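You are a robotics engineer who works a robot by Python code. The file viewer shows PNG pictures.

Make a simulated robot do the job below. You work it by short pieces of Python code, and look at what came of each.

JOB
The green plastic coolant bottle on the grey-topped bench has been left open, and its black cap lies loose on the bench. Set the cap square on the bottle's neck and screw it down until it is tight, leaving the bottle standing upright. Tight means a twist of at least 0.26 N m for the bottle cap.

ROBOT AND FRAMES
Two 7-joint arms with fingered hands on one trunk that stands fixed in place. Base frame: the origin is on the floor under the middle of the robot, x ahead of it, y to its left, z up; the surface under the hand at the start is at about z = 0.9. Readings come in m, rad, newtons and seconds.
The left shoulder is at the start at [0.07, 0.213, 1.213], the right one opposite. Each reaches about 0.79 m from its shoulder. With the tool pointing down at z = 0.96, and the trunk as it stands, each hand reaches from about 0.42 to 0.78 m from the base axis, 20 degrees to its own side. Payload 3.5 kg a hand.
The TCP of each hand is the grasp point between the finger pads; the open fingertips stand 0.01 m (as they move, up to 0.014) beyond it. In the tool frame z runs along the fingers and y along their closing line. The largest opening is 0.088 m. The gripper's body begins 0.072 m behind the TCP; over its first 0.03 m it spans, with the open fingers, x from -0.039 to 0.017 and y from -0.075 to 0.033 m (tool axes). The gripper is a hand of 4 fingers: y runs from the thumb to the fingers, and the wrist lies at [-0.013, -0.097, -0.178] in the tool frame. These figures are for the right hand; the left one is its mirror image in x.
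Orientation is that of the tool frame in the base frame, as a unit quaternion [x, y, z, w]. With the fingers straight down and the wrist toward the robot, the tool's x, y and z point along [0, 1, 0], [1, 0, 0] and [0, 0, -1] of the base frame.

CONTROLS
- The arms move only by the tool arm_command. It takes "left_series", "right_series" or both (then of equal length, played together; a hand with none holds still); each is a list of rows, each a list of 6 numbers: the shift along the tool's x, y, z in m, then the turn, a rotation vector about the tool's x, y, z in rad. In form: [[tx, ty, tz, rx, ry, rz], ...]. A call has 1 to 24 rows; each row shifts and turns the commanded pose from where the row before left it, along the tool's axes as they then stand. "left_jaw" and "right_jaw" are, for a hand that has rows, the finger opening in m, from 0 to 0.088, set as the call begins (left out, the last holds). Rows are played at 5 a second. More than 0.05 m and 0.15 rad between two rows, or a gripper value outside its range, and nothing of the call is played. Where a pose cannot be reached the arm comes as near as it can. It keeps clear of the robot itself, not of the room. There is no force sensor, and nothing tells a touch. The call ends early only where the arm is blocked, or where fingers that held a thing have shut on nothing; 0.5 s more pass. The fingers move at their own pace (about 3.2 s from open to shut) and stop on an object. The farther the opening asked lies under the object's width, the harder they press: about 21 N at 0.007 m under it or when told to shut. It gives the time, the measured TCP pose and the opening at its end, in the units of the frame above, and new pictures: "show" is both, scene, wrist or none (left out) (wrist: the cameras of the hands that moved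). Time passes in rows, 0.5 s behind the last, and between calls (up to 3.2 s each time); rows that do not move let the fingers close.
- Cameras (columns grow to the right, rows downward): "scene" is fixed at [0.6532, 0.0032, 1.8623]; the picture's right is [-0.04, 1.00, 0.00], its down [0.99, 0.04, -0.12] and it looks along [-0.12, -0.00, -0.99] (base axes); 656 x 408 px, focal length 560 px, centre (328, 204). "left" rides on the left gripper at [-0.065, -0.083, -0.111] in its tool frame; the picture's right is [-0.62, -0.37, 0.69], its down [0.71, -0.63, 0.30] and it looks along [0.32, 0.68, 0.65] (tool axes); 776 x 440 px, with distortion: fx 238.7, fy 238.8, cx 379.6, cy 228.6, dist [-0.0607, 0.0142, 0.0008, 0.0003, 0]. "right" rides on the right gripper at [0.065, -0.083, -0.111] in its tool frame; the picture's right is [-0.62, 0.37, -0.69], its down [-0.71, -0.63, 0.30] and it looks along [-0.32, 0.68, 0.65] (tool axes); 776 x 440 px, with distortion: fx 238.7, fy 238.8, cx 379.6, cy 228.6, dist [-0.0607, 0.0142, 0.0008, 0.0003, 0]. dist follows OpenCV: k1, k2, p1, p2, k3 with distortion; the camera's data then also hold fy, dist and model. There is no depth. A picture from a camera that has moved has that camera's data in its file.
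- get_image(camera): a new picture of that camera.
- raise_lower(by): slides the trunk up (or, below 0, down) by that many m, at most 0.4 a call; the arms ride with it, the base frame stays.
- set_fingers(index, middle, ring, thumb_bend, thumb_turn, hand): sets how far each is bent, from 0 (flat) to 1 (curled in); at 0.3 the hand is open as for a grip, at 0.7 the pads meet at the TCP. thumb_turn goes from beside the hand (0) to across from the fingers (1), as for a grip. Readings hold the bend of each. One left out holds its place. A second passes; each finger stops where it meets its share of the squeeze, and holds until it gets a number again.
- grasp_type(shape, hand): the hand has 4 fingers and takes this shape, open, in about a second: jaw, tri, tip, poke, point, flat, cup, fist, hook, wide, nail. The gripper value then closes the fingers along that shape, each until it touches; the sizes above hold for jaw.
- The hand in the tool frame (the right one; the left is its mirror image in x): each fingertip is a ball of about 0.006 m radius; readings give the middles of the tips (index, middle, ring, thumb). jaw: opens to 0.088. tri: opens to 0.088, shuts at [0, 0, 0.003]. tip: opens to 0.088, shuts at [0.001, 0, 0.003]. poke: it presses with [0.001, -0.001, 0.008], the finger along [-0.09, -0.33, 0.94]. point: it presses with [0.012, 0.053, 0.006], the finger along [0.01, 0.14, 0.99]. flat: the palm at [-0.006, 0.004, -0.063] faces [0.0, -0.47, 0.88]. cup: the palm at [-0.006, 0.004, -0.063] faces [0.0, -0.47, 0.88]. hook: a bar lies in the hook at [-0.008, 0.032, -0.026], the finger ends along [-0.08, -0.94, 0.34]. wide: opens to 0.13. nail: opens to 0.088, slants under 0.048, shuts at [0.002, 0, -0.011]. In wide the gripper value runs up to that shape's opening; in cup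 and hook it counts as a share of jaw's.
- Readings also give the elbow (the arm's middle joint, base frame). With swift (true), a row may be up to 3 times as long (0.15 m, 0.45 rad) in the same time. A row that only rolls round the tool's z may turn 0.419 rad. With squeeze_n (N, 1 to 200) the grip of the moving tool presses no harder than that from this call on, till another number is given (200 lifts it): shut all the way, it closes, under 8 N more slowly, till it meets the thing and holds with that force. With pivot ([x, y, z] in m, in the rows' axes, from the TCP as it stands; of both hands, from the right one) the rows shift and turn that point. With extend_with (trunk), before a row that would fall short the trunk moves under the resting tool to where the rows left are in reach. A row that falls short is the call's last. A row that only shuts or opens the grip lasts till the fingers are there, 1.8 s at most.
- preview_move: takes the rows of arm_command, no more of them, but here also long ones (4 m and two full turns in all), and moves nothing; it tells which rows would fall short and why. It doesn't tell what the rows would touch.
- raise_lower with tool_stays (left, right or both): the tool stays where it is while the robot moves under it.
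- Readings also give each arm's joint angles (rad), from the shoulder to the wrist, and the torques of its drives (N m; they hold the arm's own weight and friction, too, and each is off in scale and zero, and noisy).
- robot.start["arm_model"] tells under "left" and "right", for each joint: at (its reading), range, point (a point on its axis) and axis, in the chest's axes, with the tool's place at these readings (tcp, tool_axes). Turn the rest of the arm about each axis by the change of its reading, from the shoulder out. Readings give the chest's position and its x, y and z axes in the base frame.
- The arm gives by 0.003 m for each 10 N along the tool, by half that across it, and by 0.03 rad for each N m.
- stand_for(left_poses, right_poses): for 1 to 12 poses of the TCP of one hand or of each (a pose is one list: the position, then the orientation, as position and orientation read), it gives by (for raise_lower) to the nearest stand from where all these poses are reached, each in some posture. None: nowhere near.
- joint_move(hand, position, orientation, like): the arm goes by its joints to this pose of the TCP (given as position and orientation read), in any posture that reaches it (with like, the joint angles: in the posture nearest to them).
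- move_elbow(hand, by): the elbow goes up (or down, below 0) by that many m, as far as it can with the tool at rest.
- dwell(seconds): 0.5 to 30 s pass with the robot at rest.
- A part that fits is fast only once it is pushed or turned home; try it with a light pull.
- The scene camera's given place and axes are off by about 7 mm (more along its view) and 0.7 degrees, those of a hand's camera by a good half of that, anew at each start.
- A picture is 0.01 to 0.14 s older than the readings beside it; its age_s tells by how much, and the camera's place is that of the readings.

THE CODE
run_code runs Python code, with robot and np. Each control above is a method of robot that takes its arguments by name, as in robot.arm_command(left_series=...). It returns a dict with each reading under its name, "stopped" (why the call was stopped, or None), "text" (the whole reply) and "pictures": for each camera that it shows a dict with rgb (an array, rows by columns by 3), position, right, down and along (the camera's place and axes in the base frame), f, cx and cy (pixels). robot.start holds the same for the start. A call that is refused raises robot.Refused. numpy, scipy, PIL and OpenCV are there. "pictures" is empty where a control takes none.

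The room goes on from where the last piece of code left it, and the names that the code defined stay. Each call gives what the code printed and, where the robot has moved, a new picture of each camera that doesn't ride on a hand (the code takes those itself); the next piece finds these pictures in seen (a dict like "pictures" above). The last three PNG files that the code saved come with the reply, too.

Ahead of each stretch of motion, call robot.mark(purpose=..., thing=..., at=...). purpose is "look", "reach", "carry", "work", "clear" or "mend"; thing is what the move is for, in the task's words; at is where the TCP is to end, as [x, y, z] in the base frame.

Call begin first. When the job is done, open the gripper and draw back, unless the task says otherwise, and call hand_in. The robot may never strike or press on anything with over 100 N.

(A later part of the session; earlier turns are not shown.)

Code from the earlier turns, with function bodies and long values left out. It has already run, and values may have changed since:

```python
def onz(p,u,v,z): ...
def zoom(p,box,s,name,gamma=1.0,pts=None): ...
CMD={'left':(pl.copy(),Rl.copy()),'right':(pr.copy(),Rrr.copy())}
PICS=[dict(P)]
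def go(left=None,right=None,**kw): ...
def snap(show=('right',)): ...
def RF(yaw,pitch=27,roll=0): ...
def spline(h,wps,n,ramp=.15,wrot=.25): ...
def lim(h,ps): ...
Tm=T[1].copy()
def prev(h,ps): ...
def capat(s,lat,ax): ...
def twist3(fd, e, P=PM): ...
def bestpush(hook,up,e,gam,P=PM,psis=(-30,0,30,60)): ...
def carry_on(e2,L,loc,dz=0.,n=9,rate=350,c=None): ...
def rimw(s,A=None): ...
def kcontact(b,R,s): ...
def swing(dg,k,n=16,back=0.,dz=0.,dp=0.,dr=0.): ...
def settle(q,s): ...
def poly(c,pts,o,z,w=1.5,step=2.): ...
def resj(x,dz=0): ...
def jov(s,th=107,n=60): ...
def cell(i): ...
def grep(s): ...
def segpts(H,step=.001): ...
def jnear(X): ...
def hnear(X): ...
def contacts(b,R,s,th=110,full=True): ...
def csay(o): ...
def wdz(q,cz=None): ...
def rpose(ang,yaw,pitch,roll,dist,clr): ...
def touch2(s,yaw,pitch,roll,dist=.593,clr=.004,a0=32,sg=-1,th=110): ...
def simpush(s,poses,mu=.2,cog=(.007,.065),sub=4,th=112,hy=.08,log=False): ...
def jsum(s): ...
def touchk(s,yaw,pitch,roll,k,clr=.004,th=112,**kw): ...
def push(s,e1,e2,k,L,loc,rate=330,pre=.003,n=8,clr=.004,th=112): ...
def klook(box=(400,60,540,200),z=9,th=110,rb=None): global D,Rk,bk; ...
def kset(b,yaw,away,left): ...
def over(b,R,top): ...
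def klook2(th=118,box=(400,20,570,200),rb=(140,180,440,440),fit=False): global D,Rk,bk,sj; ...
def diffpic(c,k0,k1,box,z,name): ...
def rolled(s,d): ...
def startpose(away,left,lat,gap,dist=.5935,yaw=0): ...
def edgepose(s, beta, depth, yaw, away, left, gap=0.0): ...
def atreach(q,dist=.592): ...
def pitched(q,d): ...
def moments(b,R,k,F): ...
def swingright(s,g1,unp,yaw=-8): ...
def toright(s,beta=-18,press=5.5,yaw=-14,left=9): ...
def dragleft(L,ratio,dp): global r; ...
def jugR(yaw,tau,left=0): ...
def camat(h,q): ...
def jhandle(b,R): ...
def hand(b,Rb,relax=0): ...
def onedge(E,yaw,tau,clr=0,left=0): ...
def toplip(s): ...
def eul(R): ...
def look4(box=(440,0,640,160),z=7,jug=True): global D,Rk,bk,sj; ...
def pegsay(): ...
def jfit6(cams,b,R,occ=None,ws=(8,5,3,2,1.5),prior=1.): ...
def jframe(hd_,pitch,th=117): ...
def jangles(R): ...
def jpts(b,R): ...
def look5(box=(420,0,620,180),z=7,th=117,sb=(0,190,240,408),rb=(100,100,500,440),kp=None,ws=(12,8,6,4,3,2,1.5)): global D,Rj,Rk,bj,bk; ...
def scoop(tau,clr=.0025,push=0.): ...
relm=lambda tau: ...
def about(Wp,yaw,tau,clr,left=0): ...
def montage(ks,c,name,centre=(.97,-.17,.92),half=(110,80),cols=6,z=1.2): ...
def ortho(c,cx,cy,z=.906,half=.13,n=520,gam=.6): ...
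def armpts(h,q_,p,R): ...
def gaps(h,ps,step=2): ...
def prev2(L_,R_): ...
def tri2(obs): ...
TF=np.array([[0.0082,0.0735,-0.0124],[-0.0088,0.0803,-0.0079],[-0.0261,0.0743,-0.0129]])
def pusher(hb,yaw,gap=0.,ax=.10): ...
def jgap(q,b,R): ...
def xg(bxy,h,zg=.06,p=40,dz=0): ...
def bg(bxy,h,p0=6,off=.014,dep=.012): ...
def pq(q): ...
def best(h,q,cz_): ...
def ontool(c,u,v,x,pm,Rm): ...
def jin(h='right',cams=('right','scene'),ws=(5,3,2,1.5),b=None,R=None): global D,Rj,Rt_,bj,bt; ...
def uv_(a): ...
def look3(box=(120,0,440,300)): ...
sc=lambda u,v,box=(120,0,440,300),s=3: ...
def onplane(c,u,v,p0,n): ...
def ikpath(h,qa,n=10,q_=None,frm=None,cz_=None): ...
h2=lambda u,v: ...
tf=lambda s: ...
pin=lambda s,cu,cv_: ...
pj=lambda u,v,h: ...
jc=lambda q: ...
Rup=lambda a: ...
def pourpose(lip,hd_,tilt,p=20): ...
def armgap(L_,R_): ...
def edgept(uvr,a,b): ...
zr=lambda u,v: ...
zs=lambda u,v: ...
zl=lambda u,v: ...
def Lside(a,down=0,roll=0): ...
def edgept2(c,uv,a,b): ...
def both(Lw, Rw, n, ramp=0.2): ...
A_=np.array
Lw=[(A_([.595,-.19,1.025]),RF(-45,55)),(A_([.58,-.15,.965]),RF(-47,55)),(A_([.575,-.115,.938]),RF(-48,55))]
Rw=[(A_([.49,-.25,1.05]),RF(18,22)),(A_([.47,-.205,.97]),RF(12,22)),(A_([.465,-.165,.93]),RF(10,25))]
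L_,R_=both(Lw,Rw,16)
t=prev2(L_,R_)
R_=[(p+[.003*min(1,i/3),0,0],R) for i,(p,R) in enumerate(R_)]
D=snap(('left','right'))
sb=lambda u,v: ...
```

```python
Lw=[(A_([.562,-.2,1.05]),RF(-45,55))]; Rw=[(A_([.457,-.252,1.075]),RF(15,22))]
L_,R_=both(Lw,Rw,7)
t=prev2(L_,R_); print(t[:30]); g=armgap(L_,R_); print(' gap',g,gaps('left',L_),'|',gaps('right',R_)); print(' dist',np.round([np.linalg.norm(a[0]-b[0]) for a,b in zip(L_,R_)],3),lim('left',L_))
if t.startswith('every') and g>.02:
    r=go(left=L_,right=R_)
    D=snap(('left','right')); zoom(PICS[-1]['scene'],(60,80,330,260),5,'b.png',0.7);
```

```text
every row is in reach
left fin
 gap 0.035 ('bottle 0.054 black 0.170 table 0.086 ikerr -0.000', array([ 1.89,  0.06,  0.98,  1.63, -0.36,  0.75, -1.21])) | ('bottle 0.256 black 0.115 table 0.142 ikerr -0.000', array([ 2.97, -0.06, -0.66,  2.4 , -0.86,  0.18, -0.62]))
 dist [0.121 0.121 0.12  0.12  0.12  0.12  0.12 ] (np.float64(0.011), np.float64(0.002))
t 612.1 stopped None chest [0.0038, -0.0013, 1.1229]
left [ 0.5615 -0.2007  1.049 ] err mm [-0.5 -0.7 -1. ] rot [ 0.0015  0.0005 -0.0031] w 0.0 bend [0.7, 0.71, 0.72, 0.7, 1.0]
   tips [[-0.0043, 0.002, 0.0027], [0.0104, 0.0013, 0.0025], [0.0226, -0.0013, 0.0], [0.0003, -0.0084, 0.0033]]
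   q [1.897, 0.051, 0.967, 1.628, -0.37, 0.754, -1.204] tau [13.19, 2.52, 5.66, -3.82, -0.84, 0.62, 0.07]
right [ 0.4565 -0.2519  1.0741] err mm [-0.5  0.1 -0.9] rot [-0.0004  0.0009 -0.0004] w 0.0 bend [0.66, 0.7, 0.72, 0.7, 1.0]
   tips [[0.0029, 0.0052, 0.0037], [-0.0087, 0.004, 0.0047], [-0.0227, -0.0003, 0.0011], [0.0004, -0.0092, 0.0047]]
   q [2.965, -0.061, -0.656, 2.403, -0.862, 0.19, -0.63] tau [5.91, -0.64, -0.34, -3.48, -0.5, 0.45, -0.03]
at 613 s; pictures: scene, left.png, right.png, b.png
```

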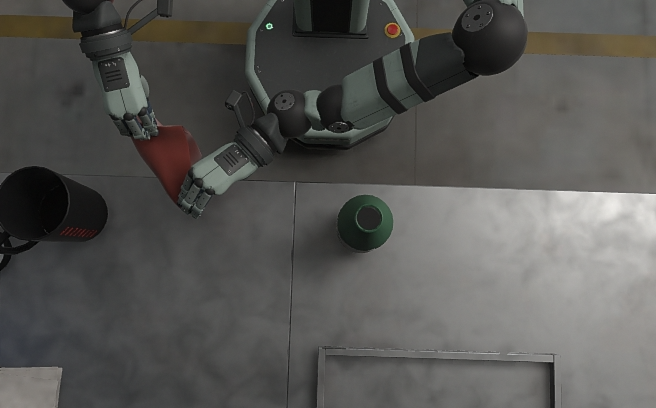

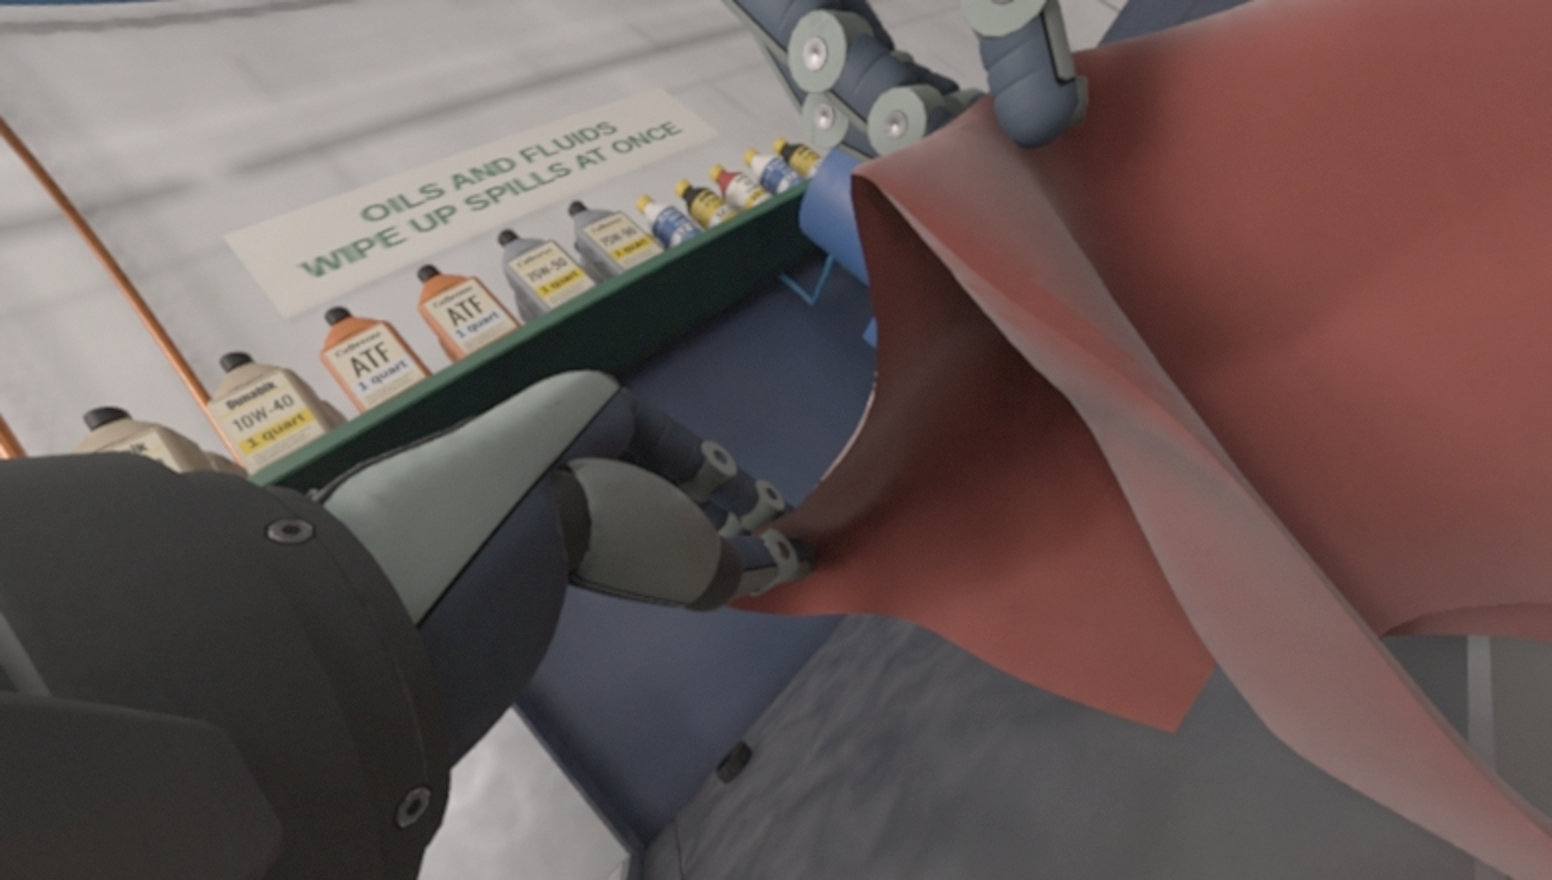

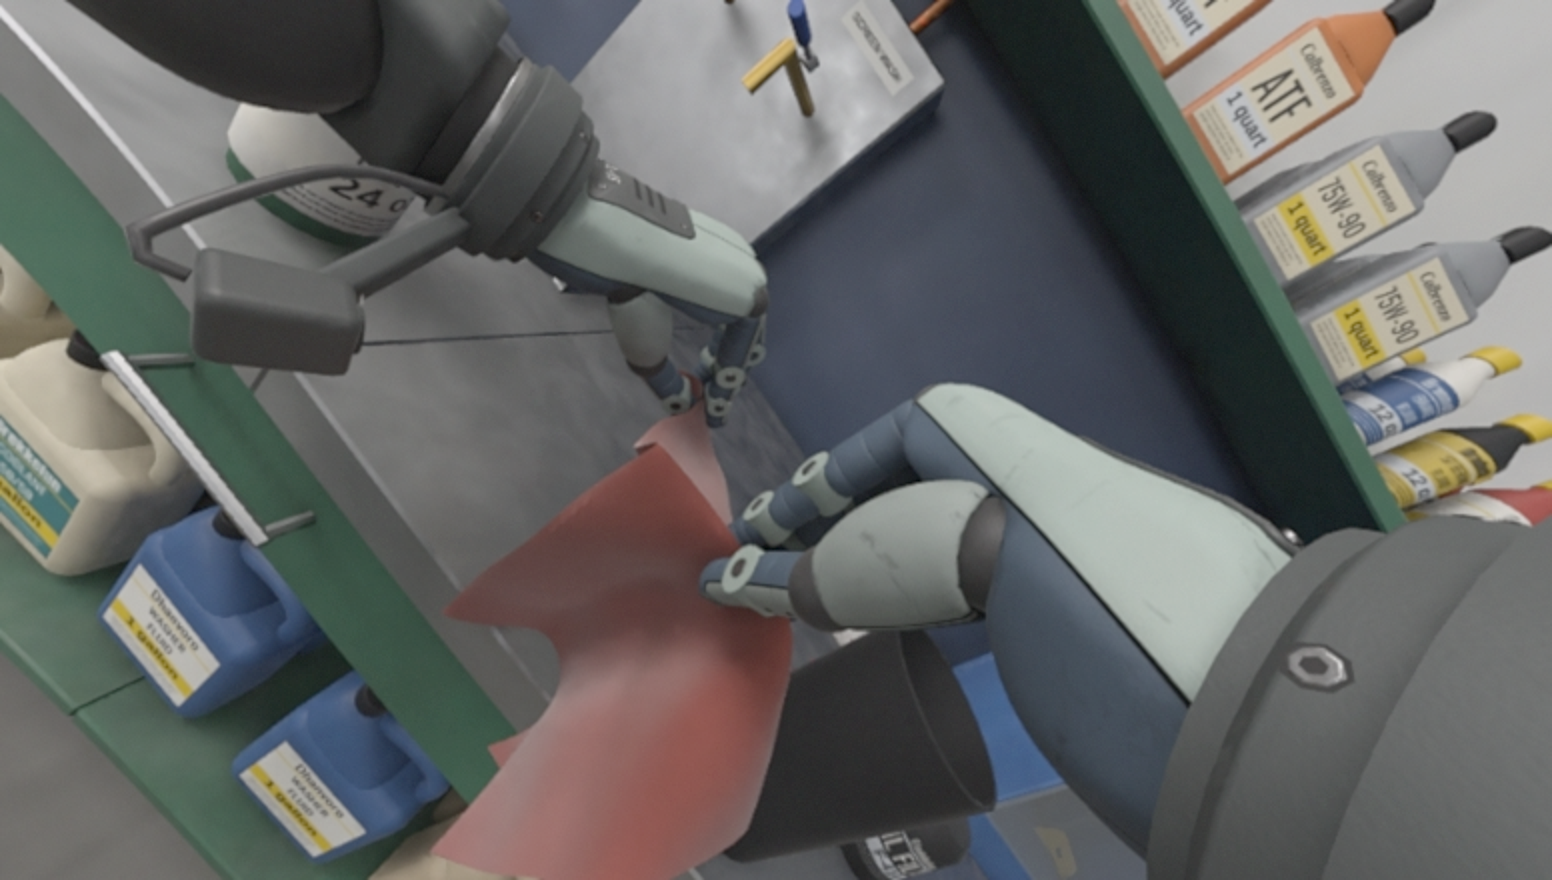

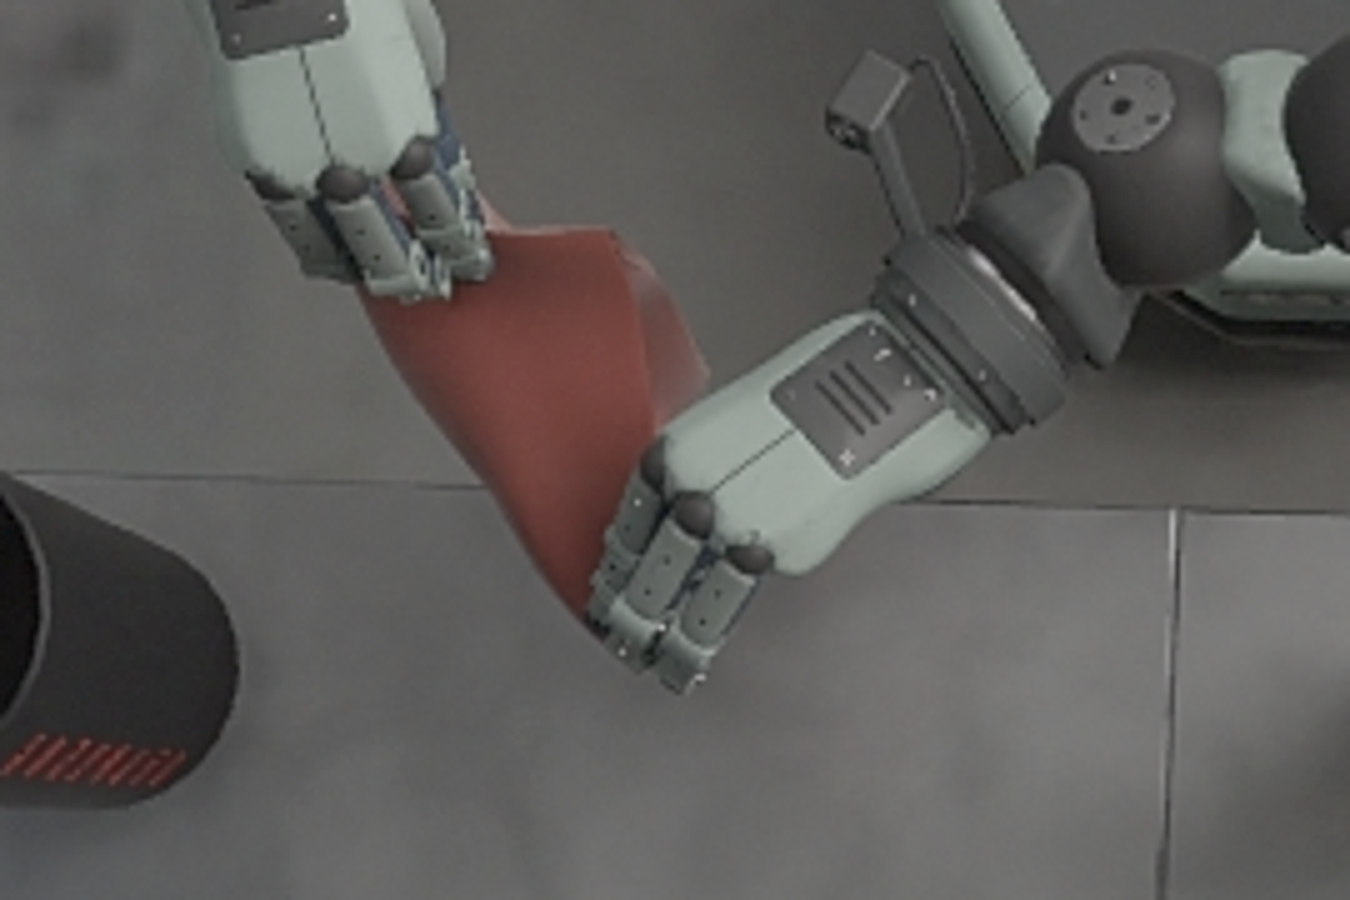

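```python
Lw=[(A_([.565,-.195,1.022]),RF(-45,55)),(A_([.568,-.148,.965]),RF(-46,55)),(A_([.572,-.112,.938]),RF(-47,55))]
Rw=[(A_([.46,-.245,1.043]),RF(14,22)),(A_([.46,-.193,.972]),RF(11,23)),(A_([.462,-.155,.93]),RF(8,25))]
L_,R_=both(Lw,Rw,13)
t=prev2(L_,R_); print(t[:30]); g=armgap(L_,R_); gl=gaps('left',L_); print(' gap',g,gl,'|',gaps('right',R_)); print(' dist',np.round([np.linalg.norm(a[0]-b[0]) for a,b in zip(L_,R_)],3),lim('left',L_))
if t.startswith('every') and g>.02 and float(gl[0].split()[1])>.025:
    r=go(left=L_,right=R_)
    D=snap(('left','right')); zoom(PICS[-1]['scene'],(100,100,370,280),5,'b.png',0.7);
```

```text
right hand would fall short: r
 gap 0.032 ('bottle 0.033 black 0.169 table 0.026 ikerr -0.000', array([ 1.7 ,  0.16,  0.63,  1.6 , -0.89,  0.61, -1.47])) | ('bottle 0.189 black 0.119 table 0.065 ikerr -0.014', array([ 2.48, -0.4 , -0.22,  2.5 , -0.58,  1.06, -0.14]))
 dist [0.12  0.119 0.118 0.118 0.118 0.117 0.117 0.117 0.117 0.118 0.118 0.118
 0.118] (np.float64(0.015), np.float64(0.005))
at 613 s; pictures: scene
```

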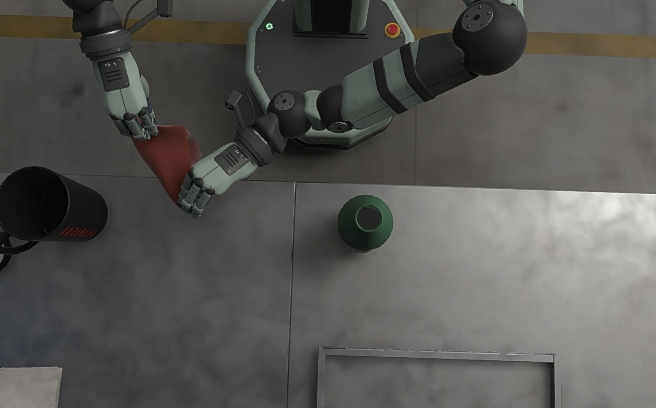

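```python
print(t)
Lw=[(A_([.565,-.195,1.022]),RF(-45,55)),(A_([.572,-.148,.965]),RF(-46,55)),(A_([.582,-.112,.938]),RF(-46,55))]
Rw=[(A_([.46,-.245,1.043]),RF(16,20)),(A_([.464,-.193,.972]),RF(16,17)),(A_([.472,-.155,.93]),RF(16,15))]
L_,R_=both(Lw,Rw,13)
t=prev2(L_,R_); print(t[:30]); g=armgap(L_,R_); gl=gaps('left',L_); print(' gap',g,gl,'|',gaps('right',R_)); print(' dist',np.round([np.linalg.norm(a[0]-b[0]) for a,b in zip(L_,R_)],3),lim('left',L_))
if t.startswith('every') and g>.02 and float(gl[0].split()[1])>.024:
    r=go(left=L_,right=R_)
    D=snap(('left','right')); zoom(PICS[-1]['scene'],(100,100,370,280),5,'b.png',0.7);
```

```text
right hand would fall short: row 11 (row 11: the arm would meet the robot's body; short by 0.007 m and 0.0 rad; another posture of the arm reaches the last pose; with extend_with the robot looks for a place from which the rows are in reach)
left fingertips at the last pose, as now bent (base frame): [[0.57, -0.119, 0.937], [0.581, -0.108, 0.936], [0.588, -0.097, 0.936], [0.569, -0.111, 0.928]]
right fingertips at the last pose, as now bent (base frame): [[0.468, -0.152, 0.927], [0.469, -0.164, 0.925], [0.464, -0.179, 0.927], [0.455, -0.156, 0.921]]
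every row is in reach
left fin
 gap 0.032 ('bottle 0.029 black 0.169 table 0.026 ikerr -0.000', array([ 1.69,  0.15,  0.64,  1.57, -0.86,  0.61, -1.44])) | ('bottle 0.178 black 0.118 table 0.057 ikerr -0.000', array([ 2.53, -0.29, -0.29,  2.38, -0.69,  0.67, -0.35]))
 dist [0.12  0.119 0.118 0.118 0.117 0.117 0.117 0.117 0.117 0.118 0.118 0.118
 0.118] (np.float64(0.015), np.float64(0.005))
t 616.0 stopped None chest [0.0033, 0.0, 1.1199]
left [ 0.5818 -0.1112  0.9371] err mm [-0.2  0.8 -0.9] rot [0.0009 0.002  0.0035] w 0.0 bend [0.7, 0.71, 0.72, 0.7, 1.0]
   tips [[-0.0043, 0.002, 0.0027], [0.0104, 0.0013, 0.0025], [0.0226, -0.0013, 0.0], [0.0003, -0.0084, 0.0033]]
   q [1.705, 0.138, 0.62, 1.571, -0.874, 0.632, -1.431] tau [13.88, 1.72, 5.1, -3.31, -1.45, 0.67, -0.01]
right [ 0.4707 -0.1549  0.9277] err mm [-1.3  0.1 -2.3] rot [-0.0015 -0.0048 -0.0019] w 0.0 bend [0.66, 0.7, 0.72, 0.7, 1.0]
   tips [[0.0026, 0.0056, 0.0042], [-0.0087, 0.004, 0.0047], [-0.0227, -0.0003, 0.0011], [0.0015, -0.0103, 0.0045]]
   q [2.55, -0.166, -0.201, 2.384, -0.567, 0.681, -0.396] tau [9.09, 2.08, -0.35, -1.11, -0.13, 0.01, -0.01]
at 617 s; pictures: scene, left.png, right.png, b.png
```

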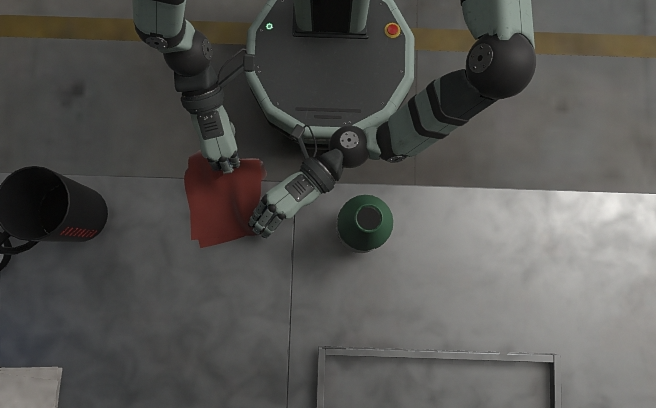

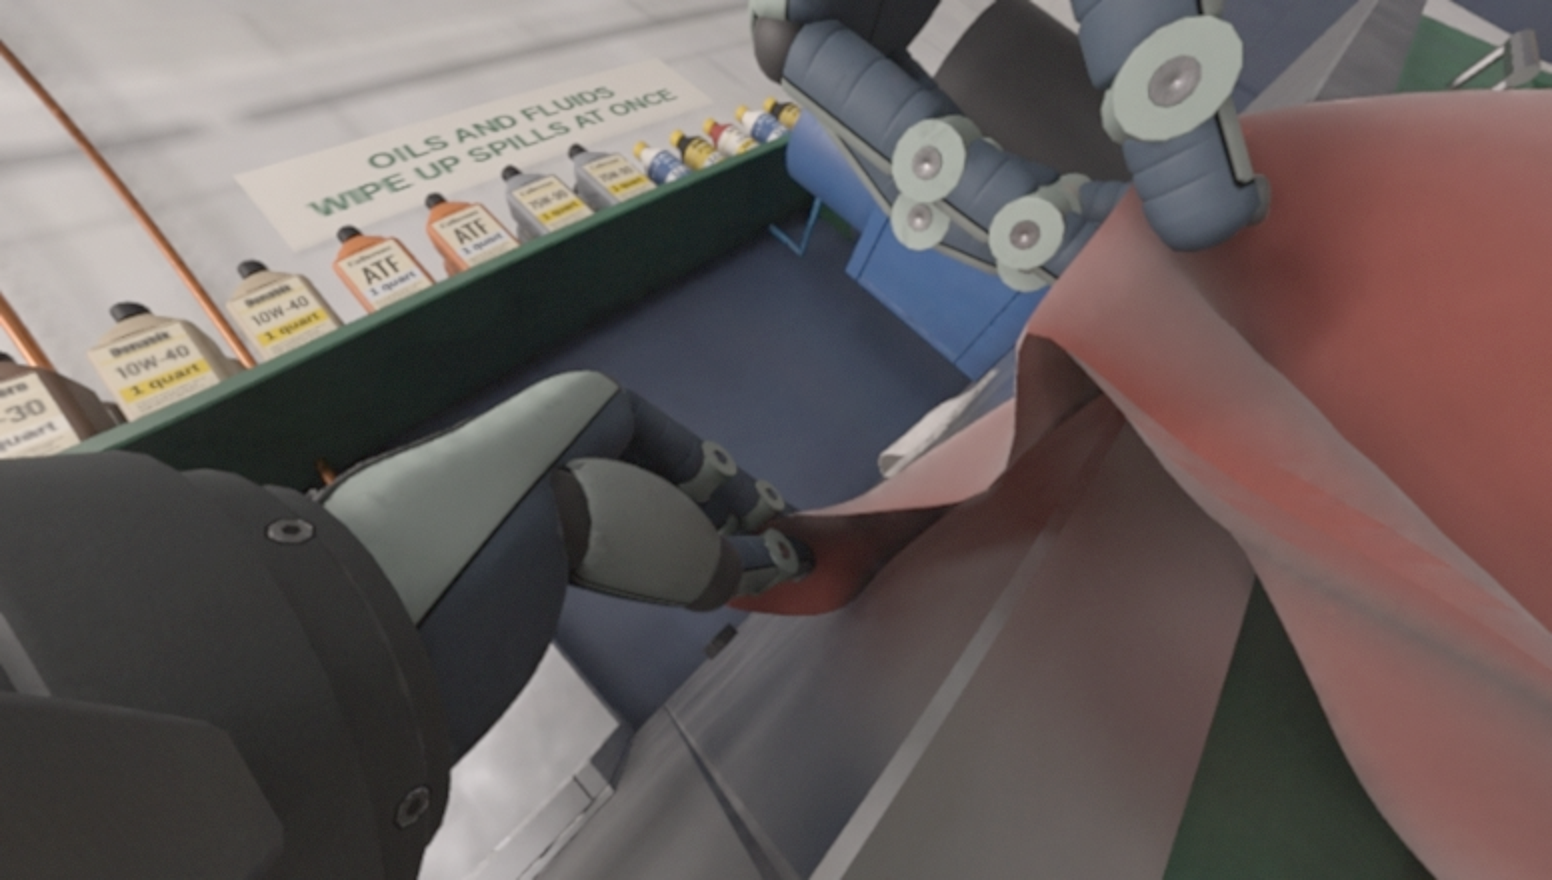

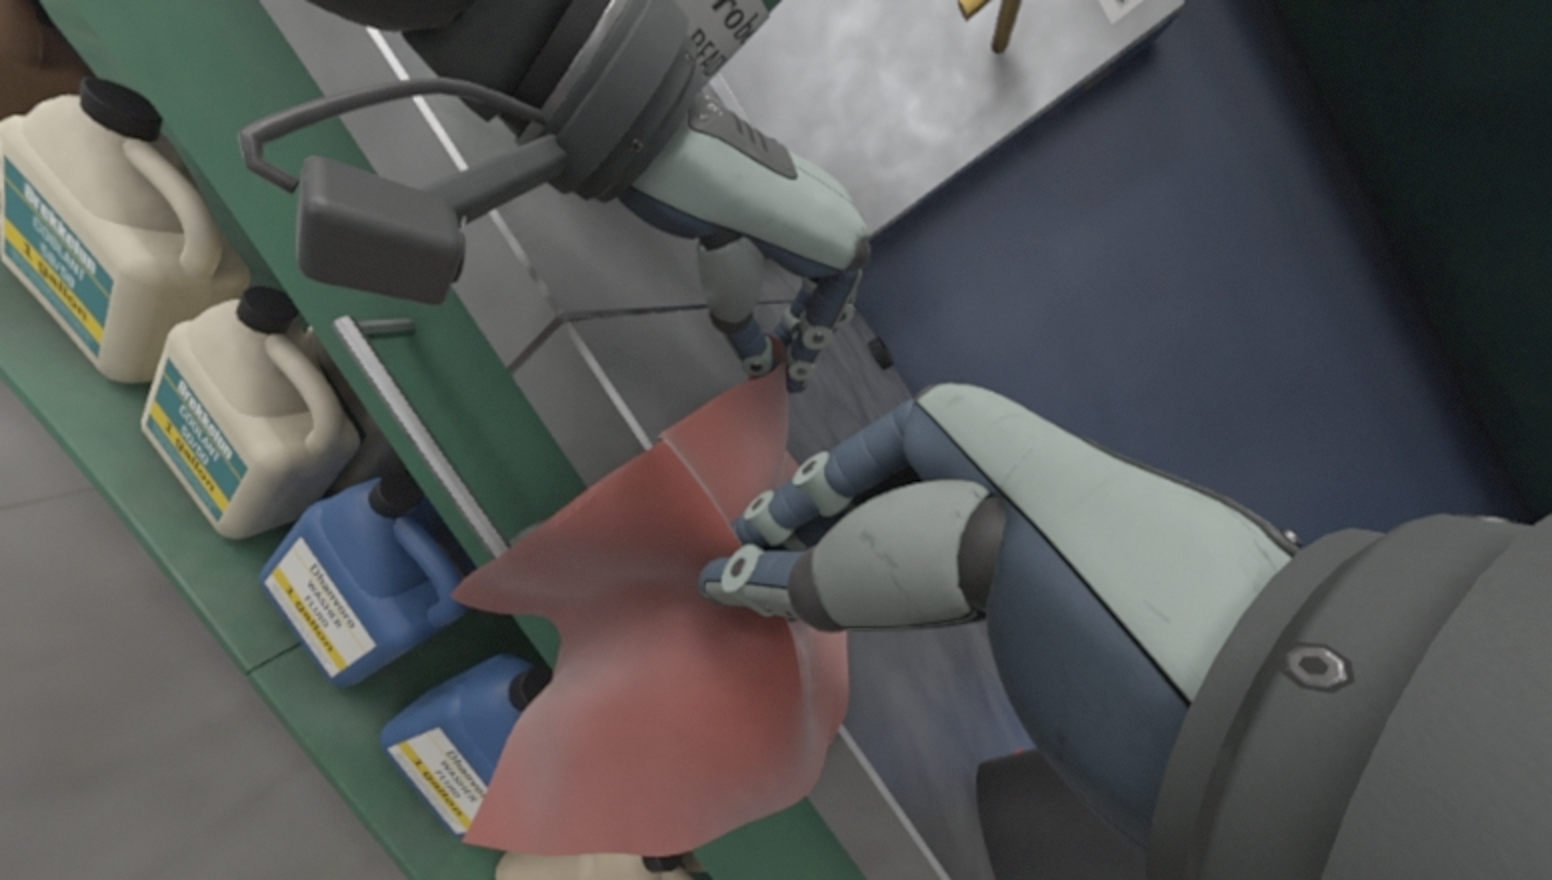

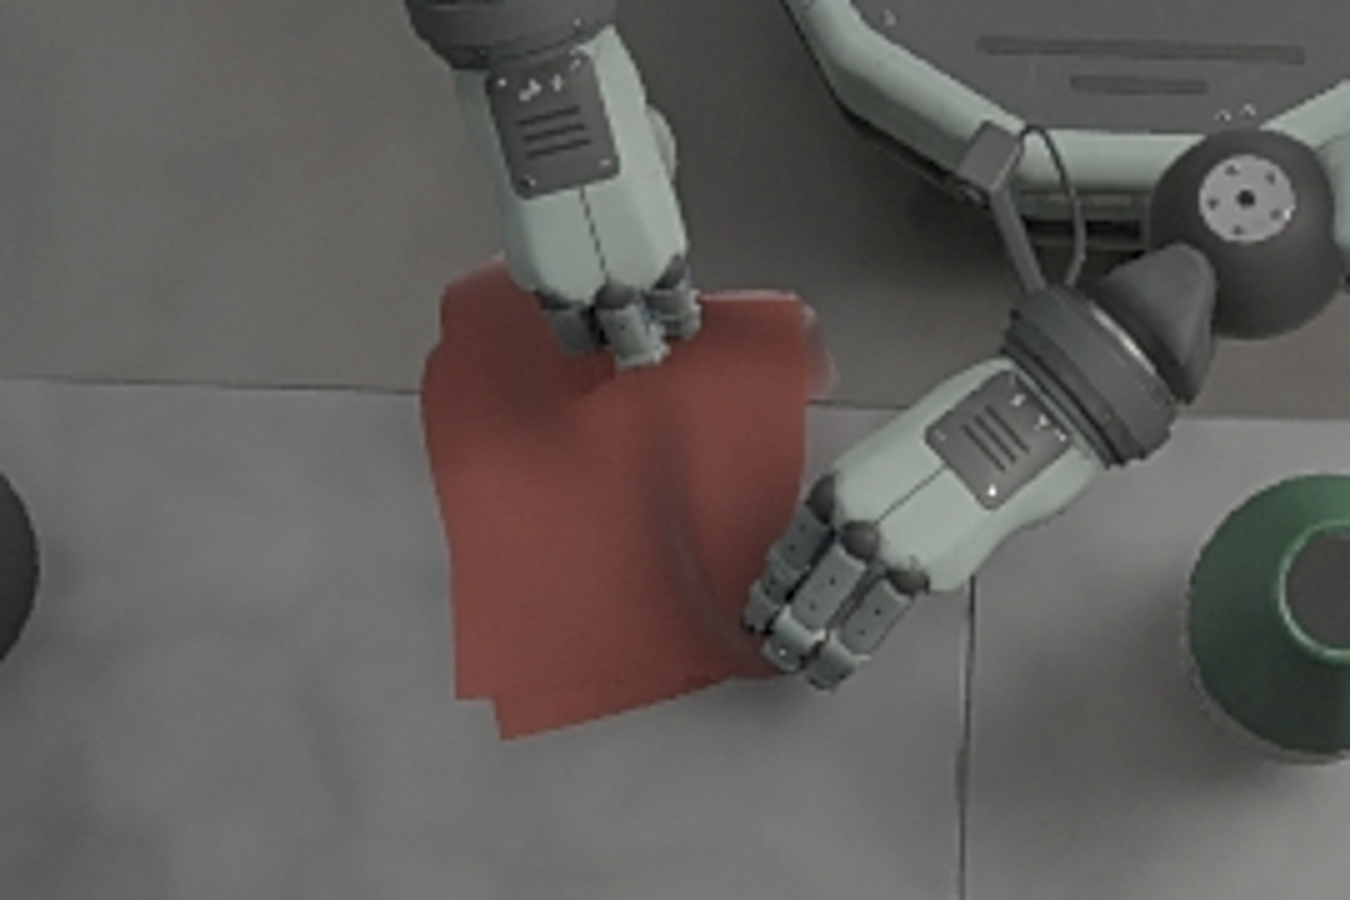

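```python
for dx,dy,yw,pt in [(.12,-.02,-36,52),(.12,-.03,-40,55),(.14,-.02,-30,50),(.15,-.03,-34,55),(.16,-.03,-30,50)]:
    l0=CMD['left'][0]; r0=CMD['right'][0]
    Lw=[(l0+[dx*.4,dy*.6,-.003],RF(-46+.7*(yw+46),55+.7*(pt-55))),(l0+[dx,dy,-.005],RF(yw,pt))]
    Rw=[(r0+[dx*.4,dy*.6,-.003],RF(12,18)),(r0+[dx,dy,-.008],RF(10,22))]
    L_,R_=both(Lw,Rw,14)
    print(dx,dy,yw,' gap',armgap(L_,R_),gaps('left',L_),'|',gaps('right',R_)[0])
```

```text
0.12 -0.02 -36  gap 0.014 ('bottle -0.016 black 0.245 table 0.015 ikerr -0.000', array([ 1.56, -0.03,  0.81,  0.96, -0.43,  0.46, -1.11])) | bottle 0.165 black 0.136 table 0.047 ikerr -0.000
0.12 -0.03 -40  gap 0.021 ('bottle -0.023 black 0.240 table 0.008 ikerr -0.000', array([ 1.51, -0.07,  0.77,  0.84, -0.54,  0.38, -1.1 ])) | bottle 0.173 black 0.126 table 0.047 ikerr -0.000
0.14 -0.02 -30  gap 0.003 ('bottle -0.014 black 0.231 table 0.019 ikerr -0.000', array([ 1.54, -0.08,  0.9 ,  0.87, -0.28,  0.48, -1.1 ])) | bottle 0.155 black 0.132 table 0.047 ikerr -0.000
0.15 -0.03 -34  gap 0.009 ('bottle -0.026 black 0.232 table 0.008 ikerr -0.000', array([ 1.44, -0.17,  0.81,  0.61, -0.43,  0.35, -1.06])) | bottle 0.161 black 0.120 table 0.047 ikerr -0.000
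0.16 -0.03 -30  gap 0.003 ('bottle -0.014 black 0.222 table 0.019 ikerr -0.000', array([ 1.46, -0.19,  0.9 ,  0.6 , -0.25,  0.34, -1.06])) | bottle 0.157 black 0.119 table 0.047 ikerr -0.000
at 617 s; pictures: none, as the robot has not moved
```

```python
l0=CMD['left'][0]; r0=CMD['right'][0]
for dx,dy,yw,pt in [(.04,-.01,-42,52),(.04,-.02,-44,52),(.035,-.012,-42,50)]:
    Lw=[(l0+[dx,dy,-.005],RF(yw,pt))]
    Rw=[(r0+[dx,dy,-.004],RF(12,18))]
    L_,R_=both(Lw,Rw,6)
    print(dx,dy,yw,' gap',armgap(L_,R_),gaps('left',L_),'|',gaps('right',R_)[0])
print(Tm,TF)
```

```text
0.04 -0.01 -42  gap 0.025 ('bottle 0.019 black 0.247 table 0.024 ikerr -0.000', array([ 1.69,  0.1 ,  0.71,  1.41, -0.64,  0.61, -1.27])) | bottle 0.177 black 0.169 table 0.051 ikerr -0.000
0.04 -0.02 -44  gap 0.029 ('bottle 0.021 black 0.238 table 0.023 ikerr -0.000', array([ 1.69,  0.07,  0.7 ,  1.37, -0.64,  0.57, -1.24])) | bottle 0.178 black 0.159 table 0.051 ikerr -0.000
0.035 -0.012 -42  gap 0.026 ('bottle 0.025 black 0.244 table 0.026 ikerr -0.000', array([ 1.72,  0.1 ,  0.72,  1.45, -0.58,  0.62, -1.24])) | bottle 0.178 black 0.169 table 0.051 ikerr -0.000
[-0.009   0.0794 -0.0082] [[ 0.0082  0.0735 -0.0124]
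 [-0.0088  0.0803 -0.0079]
 [-0.0261  0.0743 -0.0129]]
at 617 s; pictures: none, as the robot has not moved
```

```python
dx,dy,yw,pt=.04,-.015,-42,50
L_,R_=both([(l0+[dx,dy,-.006],RF(yw,pt))],[(r0+[dx,dy,-.004],RF(12,18))],6)
r=go(left=L_,right=R_)
D=snap(('left','right')); zoom(PICS[-1]['scene'],(100,120,370,300),5,'b.png',0.7);
```

```text
t 618.5 stopped None chest [0.0036, 0.0001, 1.1199]
left [ 0.6196 -0.1281  0.9306] err mm [-2.4 -1.1 -1.4] rot [ 0.0005 -0.0006 -0.001 ] w 0.0 bend [0.7, 0.71, 0.72, 0.7, 1.0]
   tips [[-0.0043, 0.002, 0.0027], [0.0099, 0.0014, 0.0041], [0.0226, -0.0013, 0.0], [0.0003, -0.0084, 0.0033]]
   q [1.712, 0.08, 0.707, 1.421, -0.586, 0.614, -1.225] tau [15.0, 1.61, 5.31, -3.2, -1.22, 0.71, 0.0]
right [ 0.5128 -0.1712  0.9237] err mm [ 0.8 -1.2 -2.3] rot [-0.0076  0.002   0.0003] w 0.0 bend [0.66, 0.7, 0.72, 0.7, 1.0]
   tips [[0.0029, 0.0057, 0.0032], [-0.0087, 0.004, 0.0047], [-0.0227, -0.0003, 0.0011], [0.0009, -0.0086, 0.0039]]
   q [2.478, -0.175, -0.211, 2.258, -0.489, 0.698, -0.265] tau [9.69, 1.9, -0.9, -1.17, -0.2, 0.29, -0.02]
at 619 s; pictures: scene, left.png, right.png, b.png
```

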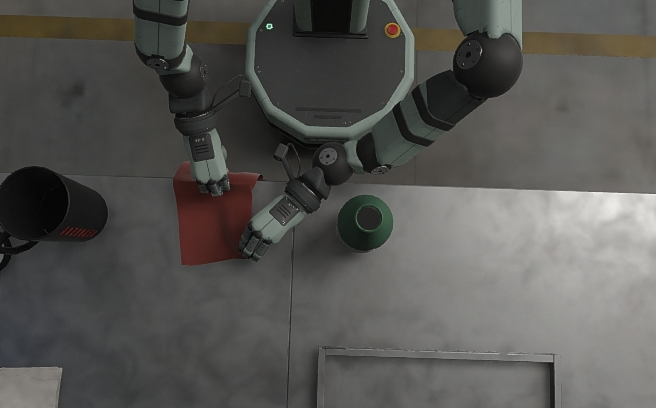

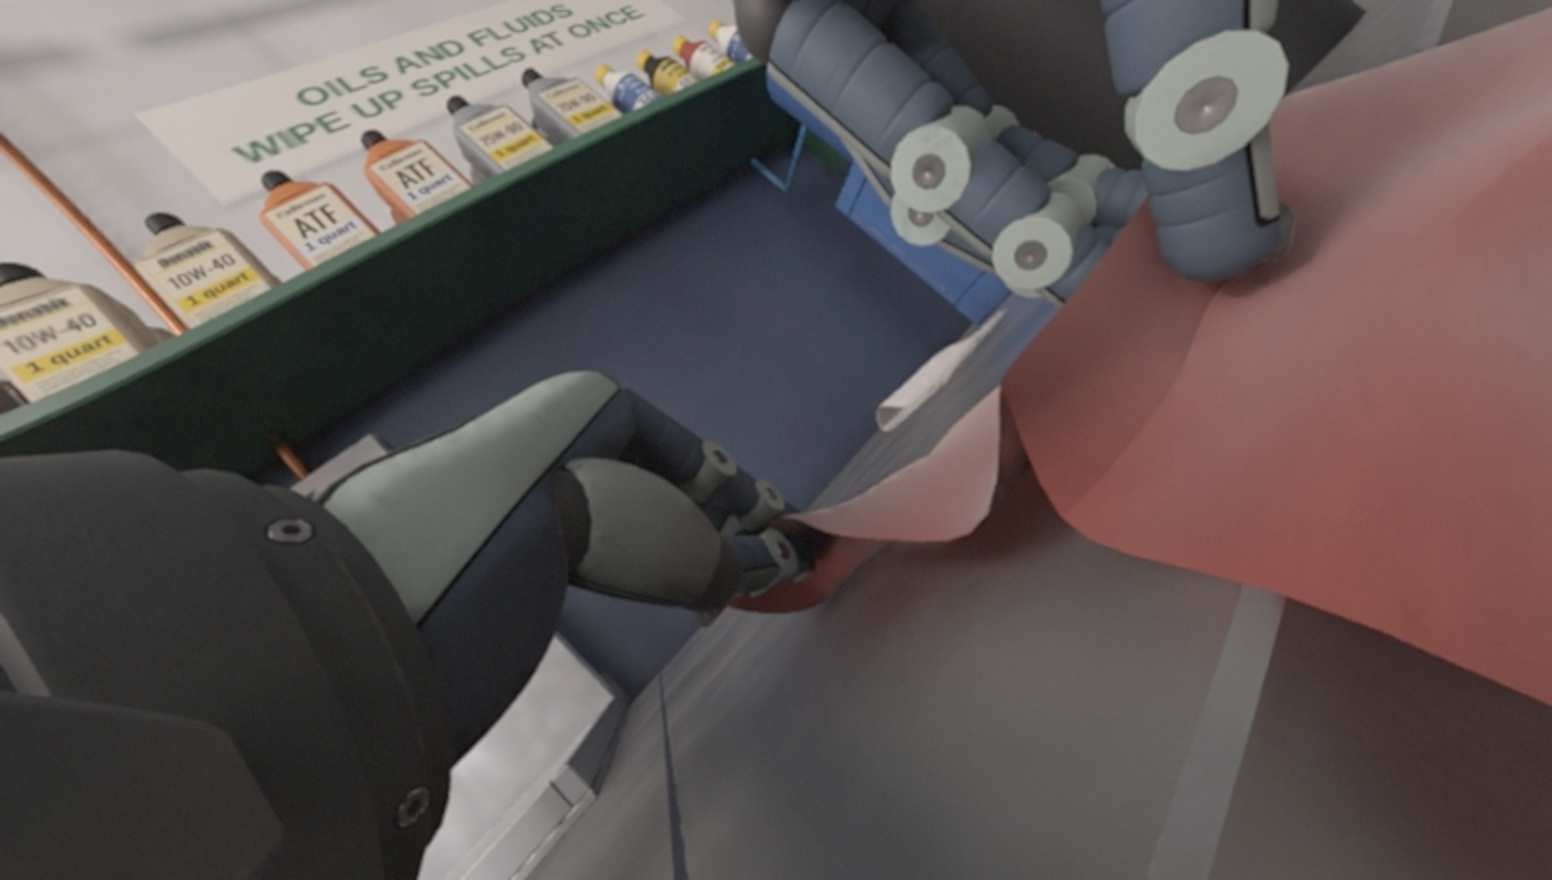

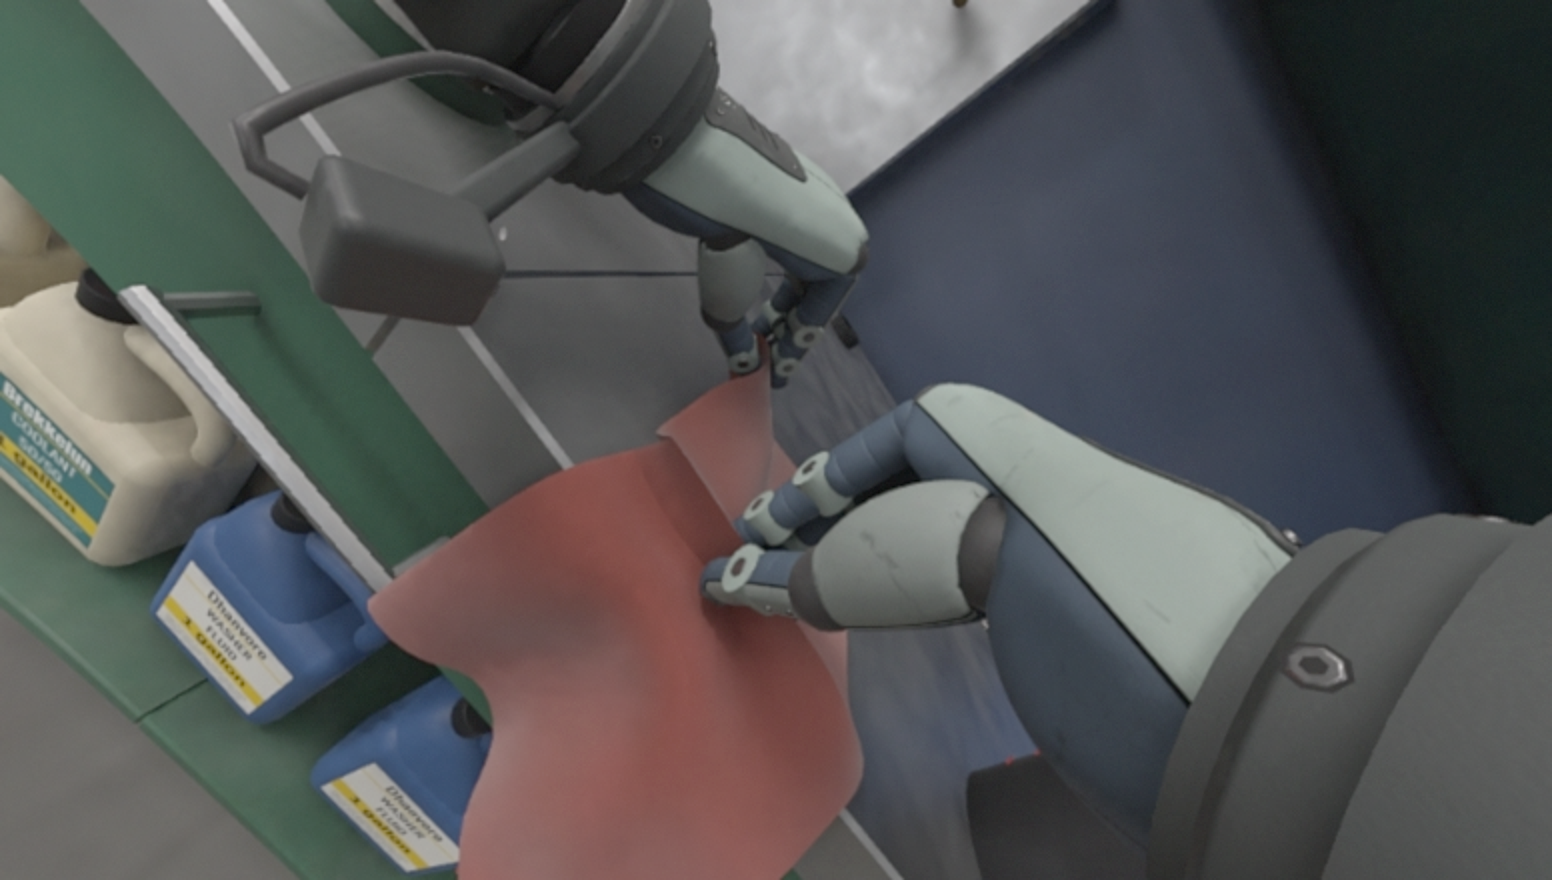

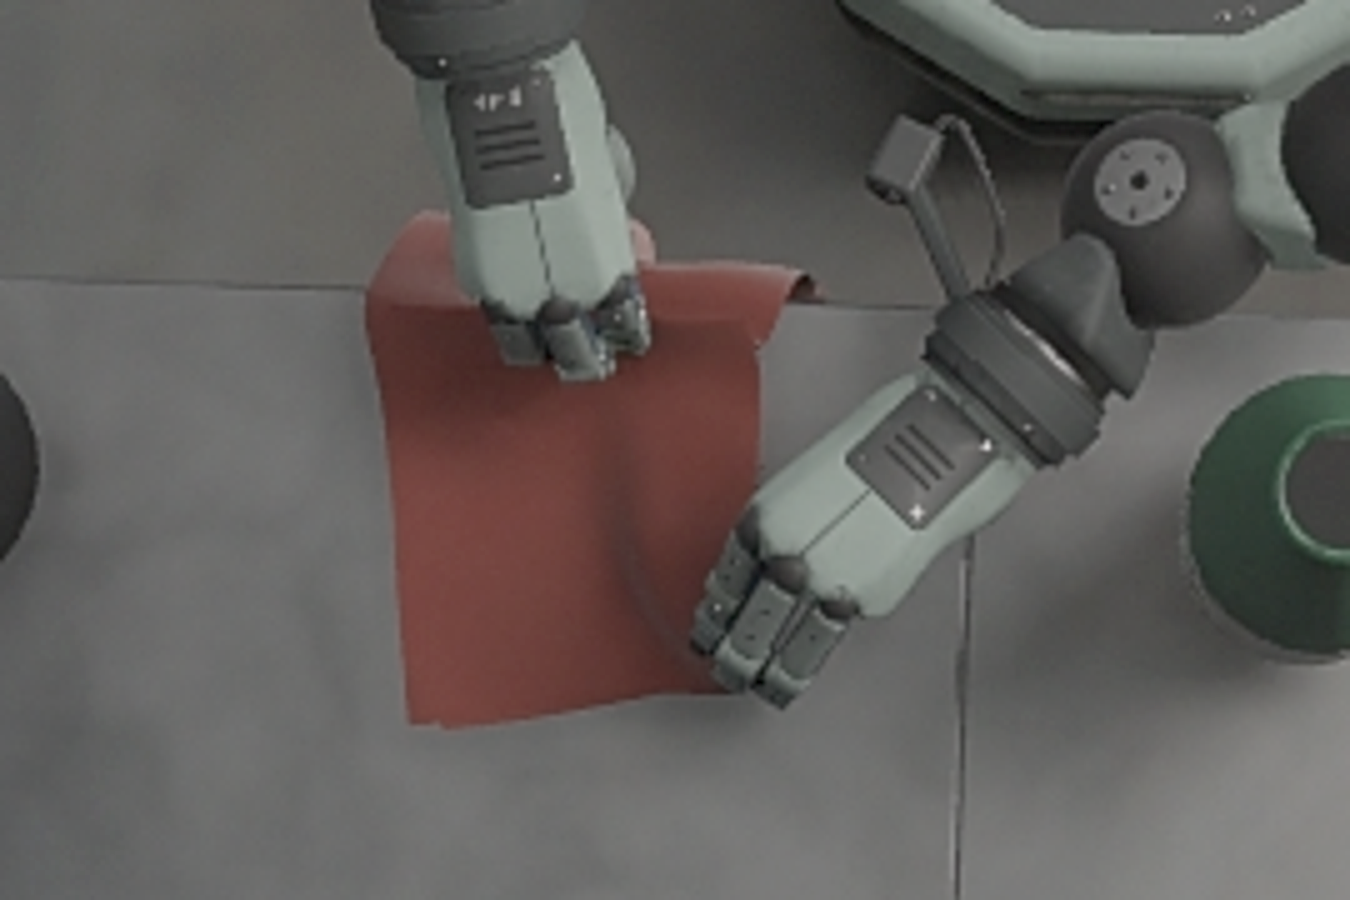

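```python
r0,Rr0=CMD['right']
ps=[(r0,Rr0)]*2+spline('right',[(r0+[0,-.005,.02],RF(11,14)),(A_([.56,-.205,.95]),RF(5,2))],8)
print(prev('right',ps), armgap([CMD['left']]*len(ps),ps), gaps('right',ps))
ps2=[(A_([.575,-.205,.915]),RF(5,0))]; print(armgap([CMD['left']],ps2),gaps('right',ps2))
```

```text
every row is in reach
 0.016 ('bottle 0.179 black 0.115 table 0.051 ikerr -0.000', array([ 2.51, -0.2 , -0.28,  1.91, -0.37,  0.08,  0.02]))
0.008 ('bottle 0.169 black 0.112 table 0.037 ikerr -0.000', array([ 2.39, -0.17, -0.25,  1.81, -0.33,  0.07,  0.03]))
at 620 s; pictures: scene
```

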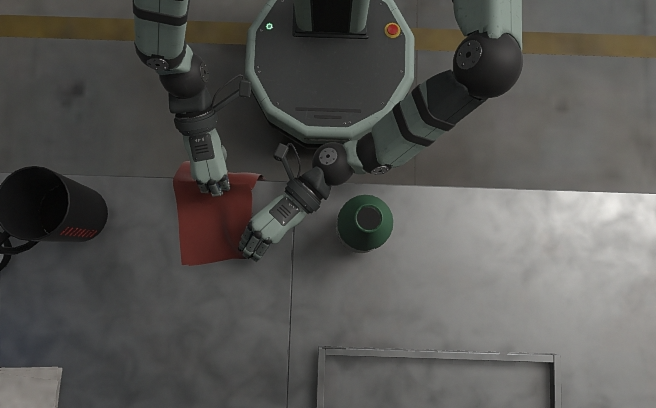

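```python
ps=[(r0,Rr0)]*2+spline('right',[(r0+[0,-.005,.02],RF(10,14)),(A_([.558,-.207,.945]),RF(3,2))],8)
r=go(right=ps,right_jaw=.08)
D=snap(('left','right')); zoom(PICS[-1]['scene'],(100,120,370,300),5,'b.png',0.7);
```

```text
t 622.8 stopped None chest [0.0038, -0.0001, 1.1201]
left [ 0.6209 -0.1272  0.9303] err mm [-1.1 -0.2 -1.7] rot [-0.0005 -0.003  -0.0005] w 0.0 bend [0.7, 0.71, 0.72, 0.7, 1.0]
   tips [[-0.0043, 0.002, 0.0027], [0.0093, 0.001, 0.0027], [0.0226, -0.0013, 0.0], [0.0003, -0.0084, 0.0033]]
   q [1.712, 0.079, 0.707, 1.419, -0.586, 0.614, -1.225] tau [14.49, 0.64, 5.35, -2.61, -1.33, 0.23, 0.12]
right [ 0.5563 -0.2078  0.9447] err mm [-1.7 -0.8 -0.3] rot [-0.0024  0.0023  0.0013] w 0.0812 bend [0.33, 0.33, 0.34, 0.33, 0.98]
   tips [[0.0055, 0.0468, 0.0022], [-0.0089, 0.0461, 0.004], [-0.0227, 0.0459, 0.0004], [0.0002, -0.0464, 0.0025]]
   q [2.513, -0.147, -0.209, 1.934, -0.272, 0.098, 0.019] tau [11.48, 1.42, -0.94, -4.12, 0.01, 0.47, -0.03]
at 623 s; pictures: scene, left.png, right.png, b.png
```

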